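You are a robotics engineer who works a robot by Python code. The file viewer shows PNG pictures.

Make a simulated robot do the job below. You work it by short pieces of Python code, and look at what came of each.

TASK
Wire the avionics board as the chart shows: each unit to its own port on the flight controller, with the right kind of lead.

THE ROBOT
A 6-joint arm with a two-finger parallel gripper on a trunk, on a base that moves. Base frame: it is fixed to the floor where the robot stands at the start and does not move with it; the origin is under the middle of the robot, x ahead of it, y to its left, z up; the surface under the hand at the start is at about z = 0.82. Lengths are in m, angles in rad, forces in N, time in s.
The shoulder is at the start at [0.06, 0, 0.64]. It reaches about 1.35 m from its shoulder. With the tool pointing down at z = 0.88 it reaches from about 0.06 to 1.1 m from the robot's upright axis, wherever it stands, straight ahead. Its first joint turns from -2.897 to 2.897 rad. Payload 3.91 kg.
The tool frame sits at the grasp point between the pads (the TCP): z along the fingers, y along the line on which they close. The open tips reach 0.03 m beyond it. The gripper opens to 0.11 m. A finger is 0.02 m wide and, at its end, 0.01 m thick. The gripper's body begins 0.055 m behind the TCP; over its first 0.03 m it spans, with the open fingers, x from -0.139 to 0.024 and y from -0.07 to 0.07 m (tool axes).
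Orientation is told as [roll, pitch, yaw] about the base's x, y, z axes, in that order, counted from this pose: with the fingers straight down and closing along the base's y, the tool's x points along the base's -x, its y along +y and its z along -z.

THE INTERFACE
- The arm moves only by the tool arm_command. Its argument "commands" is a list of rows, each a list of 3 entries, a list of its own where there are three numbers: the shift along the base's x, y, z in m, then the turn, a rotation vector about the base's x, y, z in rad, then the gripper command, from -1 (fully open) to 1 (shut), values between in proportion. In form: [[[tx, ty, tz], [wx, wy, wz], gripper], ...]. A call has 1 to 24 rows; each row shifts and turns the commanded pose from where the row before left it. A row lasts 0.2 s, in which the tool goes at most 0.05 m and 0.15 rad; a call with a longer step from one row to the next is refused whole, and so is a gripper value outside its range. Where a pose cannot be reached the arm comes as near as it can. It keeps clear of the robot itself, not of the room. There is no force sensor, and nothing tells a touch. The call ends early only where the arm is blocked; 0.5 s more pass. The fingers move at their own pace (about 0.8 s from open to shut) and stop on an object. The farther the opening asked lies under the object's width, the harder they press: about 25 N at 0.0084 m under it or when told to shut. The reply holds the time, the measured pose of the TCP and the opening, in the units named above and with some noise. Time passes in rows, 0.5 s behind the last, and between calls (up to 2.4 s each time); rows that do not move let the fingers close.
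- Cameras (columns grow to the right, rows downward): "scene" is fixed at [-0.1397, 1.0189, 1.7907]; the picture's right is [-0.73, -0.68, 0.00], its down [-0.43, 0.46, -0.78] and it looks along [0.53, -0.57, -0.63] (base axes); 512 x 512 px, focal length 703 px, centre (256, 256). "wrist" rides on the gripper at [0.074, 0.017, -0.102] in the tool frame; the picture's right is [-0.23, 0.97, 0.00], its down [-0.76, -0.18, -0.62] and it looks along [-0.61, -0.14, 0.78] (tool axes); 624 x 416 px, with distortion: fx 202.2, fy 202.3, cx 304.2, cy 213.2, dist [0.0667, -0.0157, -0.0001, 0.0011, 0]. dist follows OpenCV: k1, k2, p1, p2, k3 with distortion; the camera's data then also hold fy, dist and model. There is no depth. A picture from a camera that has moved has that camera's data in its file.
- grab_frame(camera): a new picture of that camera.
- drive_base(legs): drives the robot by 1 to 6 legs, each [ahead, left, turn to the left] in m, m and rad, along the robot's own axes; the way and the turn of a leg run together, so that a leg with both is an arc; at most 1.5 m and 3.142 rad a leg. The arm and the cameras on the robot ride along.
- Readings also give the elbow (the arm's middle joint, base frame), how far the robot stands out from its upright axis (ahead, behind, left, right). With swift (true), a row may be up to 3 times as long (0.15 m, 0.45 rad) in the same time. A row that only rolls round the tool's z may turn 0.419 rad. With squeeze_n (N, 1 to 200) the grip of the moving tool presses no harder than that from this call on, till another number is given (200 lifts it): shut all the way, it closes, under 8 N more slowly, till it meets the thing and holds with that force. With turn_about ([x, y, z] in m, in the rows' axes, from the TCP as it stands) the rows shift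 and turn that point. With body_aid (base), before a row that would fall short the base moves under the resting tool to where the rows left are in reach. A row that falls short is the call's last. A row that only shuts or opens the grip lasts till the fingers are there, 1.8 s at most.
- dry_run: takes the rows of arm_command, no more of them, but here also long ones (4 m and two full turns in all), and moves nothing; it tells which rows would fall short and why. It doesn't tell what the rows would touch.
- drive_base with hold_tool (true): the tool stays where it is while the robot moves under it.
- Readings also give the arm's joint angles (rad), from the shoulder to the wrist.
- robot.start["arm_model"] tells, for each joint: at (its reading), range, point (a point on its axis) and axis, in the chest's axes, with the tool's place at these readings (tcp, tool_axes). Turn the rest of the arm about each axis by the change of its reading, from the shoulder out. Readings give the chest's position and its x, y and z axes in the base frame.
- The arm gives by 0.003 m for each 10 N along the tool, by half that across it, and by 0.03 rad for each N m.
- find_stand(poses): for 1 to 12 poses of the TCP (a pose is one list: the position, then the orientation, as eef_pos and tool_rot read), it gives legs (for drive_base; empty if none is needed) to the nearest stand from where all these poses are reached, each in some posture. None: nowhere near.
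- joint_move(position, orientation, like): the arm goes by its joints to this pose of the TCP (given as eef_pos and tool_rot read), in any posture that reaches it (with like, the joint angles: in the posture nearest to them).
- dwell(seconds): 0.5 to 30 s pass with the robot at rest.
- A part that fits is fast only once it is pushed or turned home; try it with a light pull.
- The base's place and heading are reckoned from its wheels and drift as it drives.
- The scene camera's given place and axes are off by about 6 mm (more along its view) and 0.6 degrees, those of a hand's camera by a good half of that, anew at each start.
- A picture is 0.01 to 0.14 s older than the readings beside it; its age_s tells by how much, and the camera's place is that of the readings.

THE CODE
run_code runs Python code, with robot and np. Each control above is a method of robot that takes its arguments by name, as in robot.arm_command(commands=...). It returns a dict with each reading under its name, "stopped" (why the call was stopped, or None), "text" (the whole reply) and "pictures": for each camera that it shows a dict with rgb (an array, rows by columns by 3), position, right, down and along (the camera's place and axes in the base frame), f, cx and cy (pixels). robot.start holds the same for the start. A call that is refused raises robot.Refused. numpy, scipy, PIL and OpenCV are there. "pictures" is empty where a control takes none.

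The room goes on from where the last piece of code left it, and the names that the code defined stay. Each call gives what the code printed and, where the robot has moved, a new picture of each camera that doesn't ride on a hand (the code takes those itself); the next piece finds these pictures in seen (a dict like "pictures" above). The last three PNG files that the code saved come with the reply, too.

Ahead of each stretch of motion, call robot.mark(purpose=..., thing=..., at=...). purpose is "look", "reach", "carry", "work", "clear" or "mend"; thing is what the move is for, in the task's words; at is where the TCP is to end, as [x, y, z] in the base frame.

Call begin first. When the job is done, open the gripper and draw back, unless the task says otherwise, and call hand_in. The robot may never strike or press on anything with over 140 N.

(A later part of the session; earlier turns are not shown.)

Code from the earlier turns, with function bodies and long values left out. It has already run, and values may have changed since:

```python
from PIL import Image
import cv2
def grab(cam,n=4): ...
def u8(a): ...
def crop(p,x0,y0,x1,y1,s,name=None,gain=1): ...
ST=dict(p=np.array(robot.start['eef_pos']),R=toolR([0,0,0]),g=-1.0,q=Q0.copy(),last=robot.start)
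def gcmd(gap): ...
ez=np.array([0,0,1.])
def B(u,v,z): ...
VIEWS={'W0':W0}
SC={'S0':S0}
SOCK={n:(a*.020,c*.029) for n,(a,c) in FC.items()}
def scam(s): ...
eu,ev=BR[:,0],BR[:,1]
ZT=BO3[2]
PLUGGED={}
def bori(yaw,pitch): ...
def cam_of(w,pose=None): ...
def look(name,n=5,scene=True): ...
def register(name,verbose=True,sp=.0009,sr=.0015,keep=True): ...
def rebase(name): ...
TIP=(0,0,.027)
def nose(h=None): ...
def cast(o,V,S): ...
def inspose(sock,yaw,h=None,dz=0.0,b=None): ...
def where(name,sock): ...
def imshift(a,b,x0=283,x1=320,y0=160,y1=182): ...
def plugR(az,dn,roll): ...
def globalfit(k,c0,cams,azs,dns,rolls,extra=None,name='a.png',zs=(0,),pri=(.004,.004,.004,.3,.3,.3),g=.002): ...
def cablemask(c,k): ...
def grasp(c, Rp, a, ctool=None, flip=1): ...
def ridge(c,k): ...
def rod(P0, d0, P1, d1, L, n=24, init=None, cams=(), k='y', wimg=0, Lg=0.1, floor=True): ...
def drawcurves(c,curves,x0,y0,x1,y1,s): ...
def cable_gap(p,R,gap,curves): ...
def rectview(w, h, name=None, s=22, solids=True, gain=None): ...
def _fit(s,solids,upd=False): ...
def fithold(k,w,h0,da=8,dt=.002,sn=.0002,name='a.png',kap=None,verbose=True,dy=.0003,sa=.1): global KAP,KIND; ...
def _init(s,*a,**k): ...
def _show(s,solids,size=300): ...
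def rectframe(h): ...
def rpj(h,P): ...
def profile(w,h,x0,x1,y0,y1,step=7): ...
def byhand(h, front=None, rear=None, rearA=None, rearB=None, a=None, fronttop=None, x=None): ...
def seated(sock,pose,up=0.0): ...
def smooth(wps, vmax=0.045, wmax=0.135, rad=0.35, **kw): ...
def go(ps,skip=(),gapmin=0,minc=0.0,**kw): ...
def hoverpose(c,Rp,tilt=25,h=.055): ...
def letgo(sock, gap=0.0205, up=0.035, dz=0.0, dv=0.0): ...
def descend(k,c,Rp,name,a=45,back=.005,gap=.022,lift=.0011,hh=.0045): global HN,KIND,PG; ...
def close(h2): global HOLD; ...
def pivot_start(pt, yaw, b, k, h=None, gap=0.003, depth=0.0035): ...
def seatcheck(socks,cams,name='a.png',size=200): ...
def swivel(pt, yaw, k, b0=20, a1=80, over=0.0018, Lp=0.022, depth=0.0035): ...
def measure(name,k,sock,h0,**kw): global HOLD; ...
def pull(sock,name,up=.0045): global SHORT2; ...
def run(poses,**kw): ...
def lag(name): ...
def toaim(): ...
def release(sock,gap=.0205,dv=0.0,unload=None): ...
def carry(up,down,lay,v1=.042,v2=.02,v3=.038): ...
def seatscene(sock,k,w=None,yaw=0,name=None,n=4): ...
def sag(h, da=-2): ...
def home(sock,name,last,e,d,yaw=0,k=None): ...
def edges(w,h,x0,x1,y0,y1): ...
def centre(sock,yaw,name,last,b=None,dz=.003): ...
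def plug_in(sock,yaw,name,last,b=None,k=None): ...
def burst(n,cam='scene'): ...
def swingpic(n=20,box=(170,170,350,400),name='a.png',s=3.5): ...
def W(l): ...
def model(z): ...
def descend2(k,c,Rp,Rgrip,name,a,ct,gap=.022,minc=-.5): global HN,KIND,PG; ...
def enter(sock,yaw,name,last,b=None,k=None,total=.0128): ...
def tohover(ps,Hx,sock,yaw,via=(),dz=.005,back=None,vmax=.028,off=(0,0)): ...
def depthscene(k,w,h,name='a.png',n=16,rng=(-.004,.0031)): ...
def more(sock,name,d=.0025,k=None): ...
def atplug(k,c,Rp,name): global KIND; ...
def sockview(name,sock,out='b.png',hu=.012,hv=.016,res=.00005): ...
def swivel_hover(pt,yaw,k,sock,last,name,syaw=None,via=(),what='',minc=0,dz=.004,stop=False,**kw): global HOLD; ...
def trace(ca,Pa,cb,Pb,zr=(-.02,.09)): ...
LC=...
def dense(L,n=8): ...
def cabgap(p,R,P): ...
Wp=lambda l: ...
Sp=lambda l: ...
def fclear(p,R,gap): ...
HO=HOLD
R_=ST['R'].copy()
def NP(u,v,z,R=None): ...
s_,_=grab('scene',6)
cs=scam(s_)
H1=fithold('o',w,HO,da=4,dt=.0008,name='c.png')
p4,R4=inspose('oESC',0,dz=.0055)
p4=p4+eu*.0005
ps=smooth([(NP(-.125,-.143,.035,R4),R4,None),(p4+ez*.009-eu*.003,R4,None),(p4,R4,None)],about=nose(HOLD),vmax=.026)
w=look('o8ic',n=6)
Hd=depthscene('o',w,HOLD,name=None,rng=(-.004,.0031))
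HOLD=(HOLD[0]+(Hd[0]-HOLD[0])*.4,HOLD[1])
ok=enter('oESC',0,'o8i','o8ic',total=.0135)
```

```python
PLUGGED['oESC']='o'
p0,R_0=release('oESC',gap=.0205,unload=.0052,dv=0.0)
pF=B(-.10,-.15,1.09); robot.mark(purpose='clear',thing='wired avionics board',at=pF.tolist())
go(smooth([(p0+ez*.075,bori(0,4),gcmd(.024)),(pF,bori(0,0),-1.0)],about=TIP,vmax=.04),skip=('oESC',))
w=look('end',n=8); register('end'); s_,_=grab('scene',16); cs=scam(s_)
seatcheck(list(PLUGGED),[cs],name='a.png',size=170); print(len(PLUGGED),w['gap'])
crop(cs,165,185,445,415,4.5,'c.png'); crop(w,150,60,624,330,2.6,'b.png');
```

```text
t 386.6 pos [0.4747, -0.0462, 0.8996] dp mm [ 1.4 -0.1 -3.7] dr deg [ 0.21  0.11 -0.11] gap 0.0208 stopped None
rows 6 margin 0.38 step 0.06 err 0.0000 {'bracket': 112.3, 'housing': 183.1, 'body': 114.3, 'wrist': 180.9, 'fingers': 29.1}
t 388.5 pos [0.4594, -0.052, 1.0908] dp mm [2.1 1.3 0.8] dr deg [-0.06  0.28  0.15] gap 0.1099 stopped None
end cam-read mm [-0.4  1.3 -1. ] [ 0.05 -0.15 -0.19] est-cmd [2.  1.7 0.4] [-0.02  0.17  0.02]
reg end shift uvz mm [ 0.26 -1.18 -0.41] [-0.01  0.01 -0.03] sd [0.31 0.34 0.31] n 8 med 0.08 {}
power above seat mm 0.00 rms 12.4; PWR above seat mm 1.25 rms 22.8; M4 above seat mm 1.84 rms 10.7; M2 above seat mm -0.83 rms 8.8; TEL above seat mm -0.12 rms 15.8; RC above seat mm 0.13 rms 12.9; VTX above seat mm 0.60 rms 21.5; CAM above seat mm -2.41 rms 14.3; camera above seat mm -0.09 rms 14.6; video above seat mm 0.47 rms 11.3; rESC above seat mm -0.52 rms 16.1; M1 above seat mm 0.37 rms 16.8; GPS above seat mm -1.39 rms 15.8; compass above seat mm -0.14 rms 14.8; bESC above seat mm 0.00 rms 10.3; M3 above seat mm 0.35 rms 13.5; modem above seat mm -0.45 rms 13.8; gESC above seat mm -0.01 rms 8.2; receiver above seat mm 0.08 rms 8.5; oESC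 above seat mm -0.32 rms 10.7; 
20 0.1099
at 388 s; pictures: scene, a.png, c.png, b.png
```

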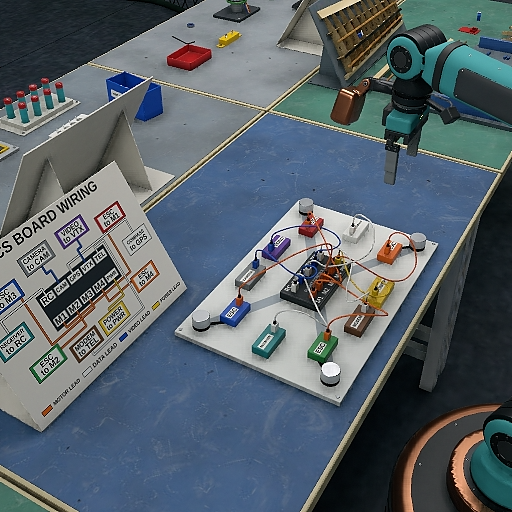

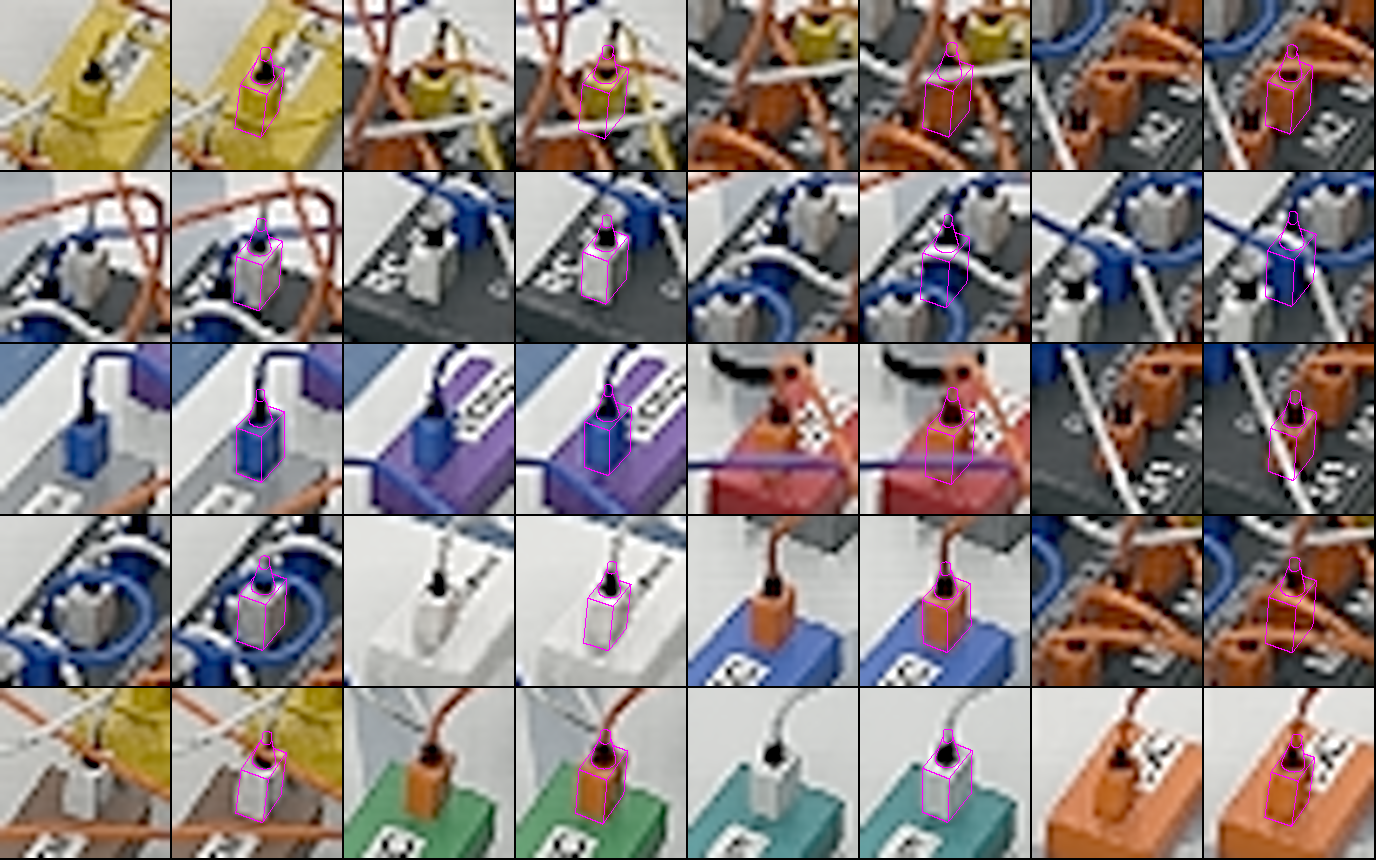

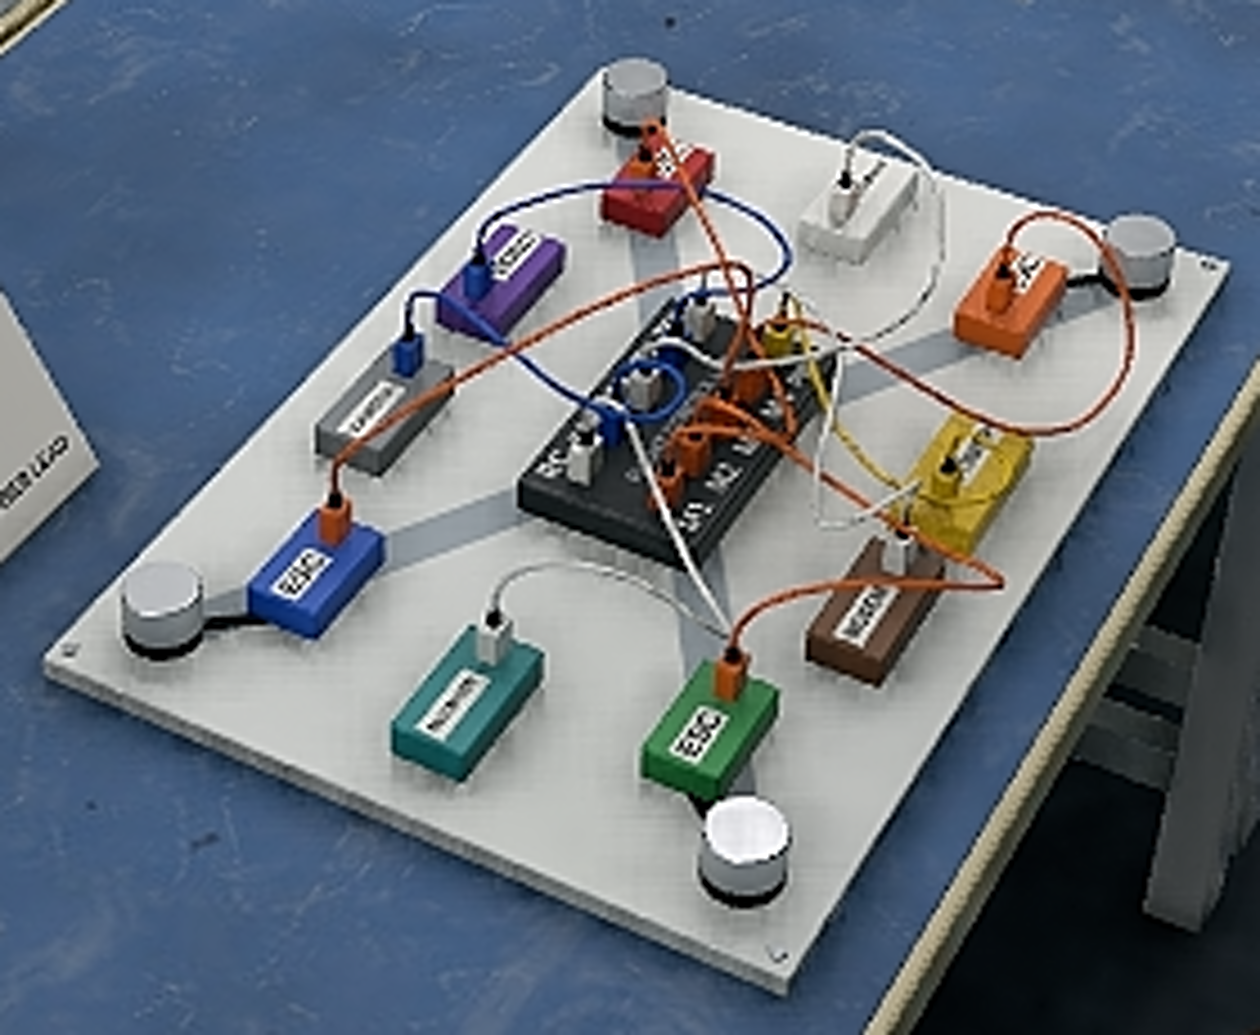

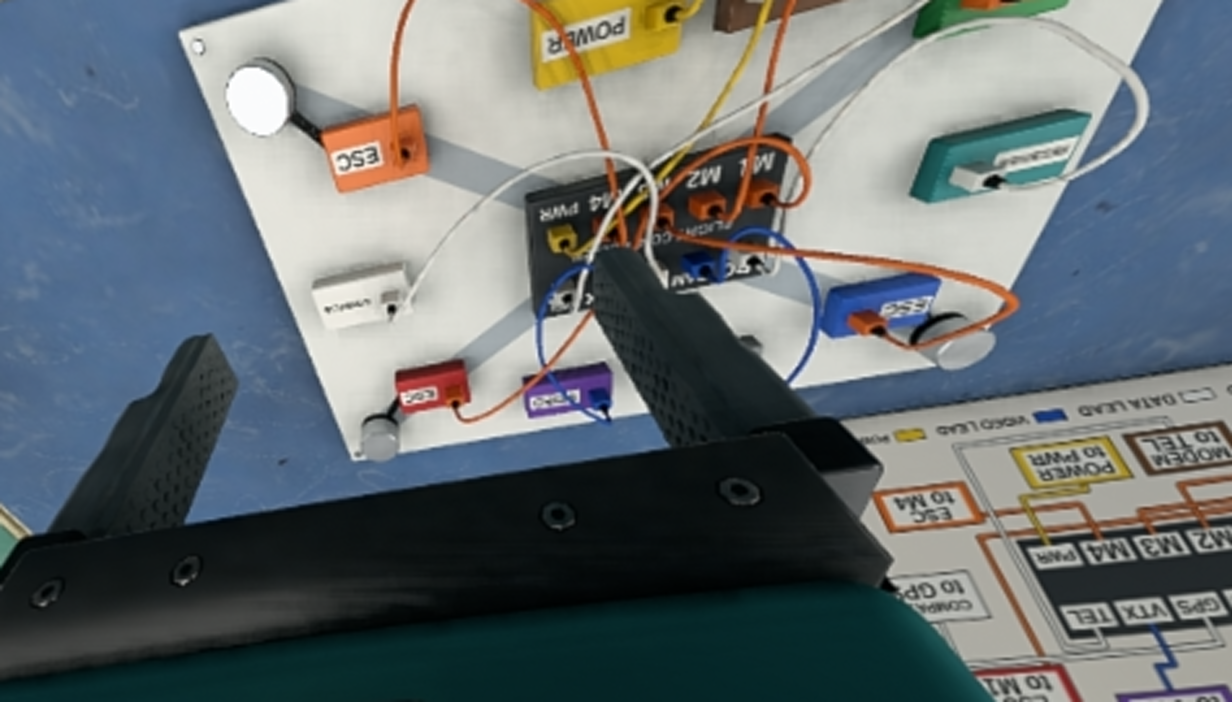

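```python
for nm,ss in (('o8iu',['PWR','M4']),('o8m',['PWR','M4']),('w4s',['PWR','M4','VTX']),('o6p',['VTX','CAM','GPS','TEL']),('o5p',['CAM','M4','PWR','VTX','RC']),('w6iu',['CAM','M1','M2','M3'])):
    try: print(nm,end=': '); seatcheck(ss,[cam_of(VIEWS[nm])],name='a.png' if nm=='o6p' else None,size=260)
    except Exception as e: print('n/a',type(e).__name__)
Image.fromarray(np.hstack([crop(VIEWS['o8iu'],440,110,600,250,4.5),crop(VIEWS['w4s'],400,100,560,240,4.5)])).save('b.png')
src=np.float32([[-25,228],[115,162],[188,288],[40,432]]); Mx=cv2.getPerspectiveTransform(src,np.float32([[0,0],[1000,0],[1000,760],[0,760]]))
Image.fromarray(u8(cv2.warpPerspective(s_['rgb'].astype(np.float32),Mx,(1000,760),flags=cv2.INTER_CUBIC))).save('c.png')
```

```text
o8iu: PWR above seat mm -2.12 rms 4.7; M4 above seat mm -0.36 rms 7.5; 
o8m: PWR above seat mm -0.57 rms 6.4; M4 above seat mm -1.62 rms 14.1; 
w4s: PWR above seat mm -1.61 rms 9.5; M4 above seat mm 0.94 rms 13.1; VTX above seat mm -1.28 rms 13.0; 
o6p: VTX above seat mm -0.70 rms 8.2; CAM above seat mm -0.84 rms 5.0; GPS above seat mm -0.63 rms 9.3; TEL above seat mm -0.06 rms 21.6; 
o5p: CAM above seat mm 0.37 rms 7.0; M4 above seat mm 0.81 rms 10.5; PWR above seat mm 1.46 rms 8.4; VTX above seat mm 2.05 rms 17.4; RC above seat mm 1.01 rms 11.4; 
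w6iu: CAM above seat mm 0.11 rms 9.0; M1 above seat mm 0.53 rms 15.7; M2 above seat mm 0.27 rms 10.0; M3 above seat mm 0.34 rms 15.6;
at 388 s; pictures: b.png, c.png
```

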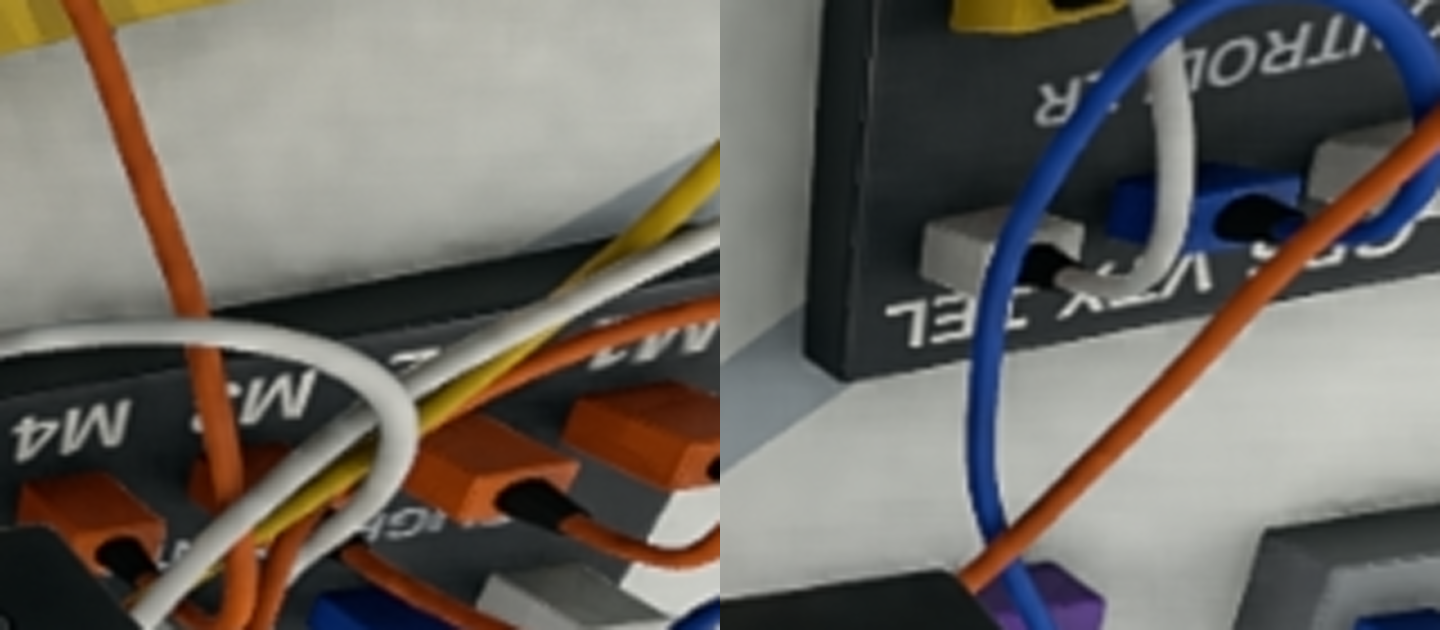

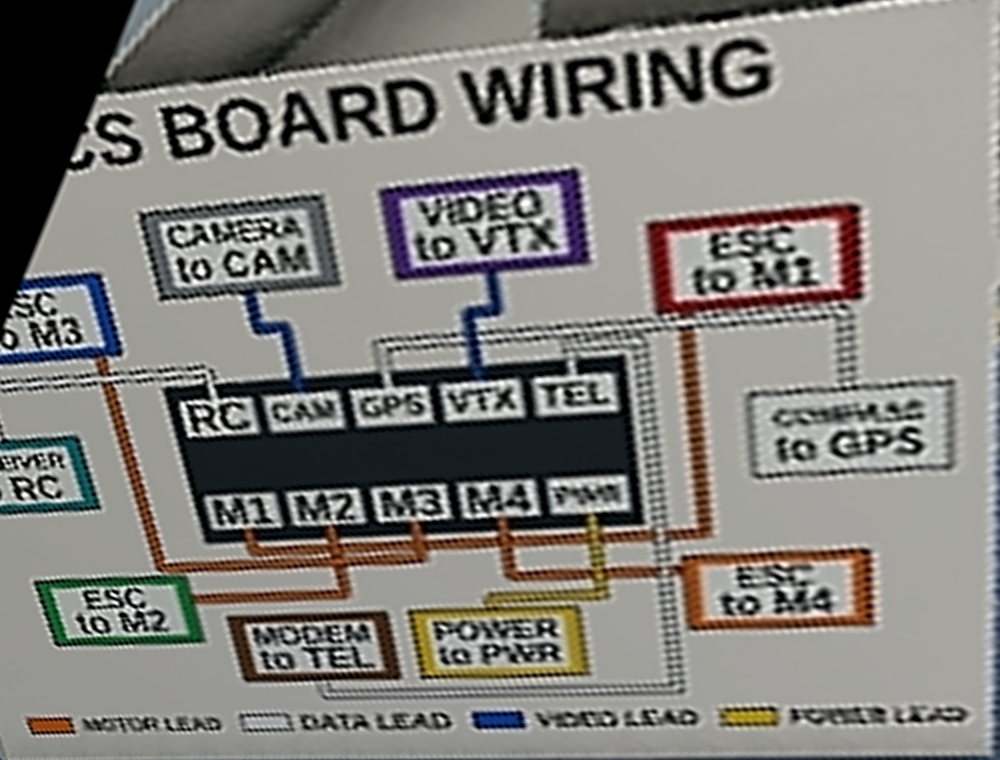

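Request:
hand_in()

```text
Handed in.
```

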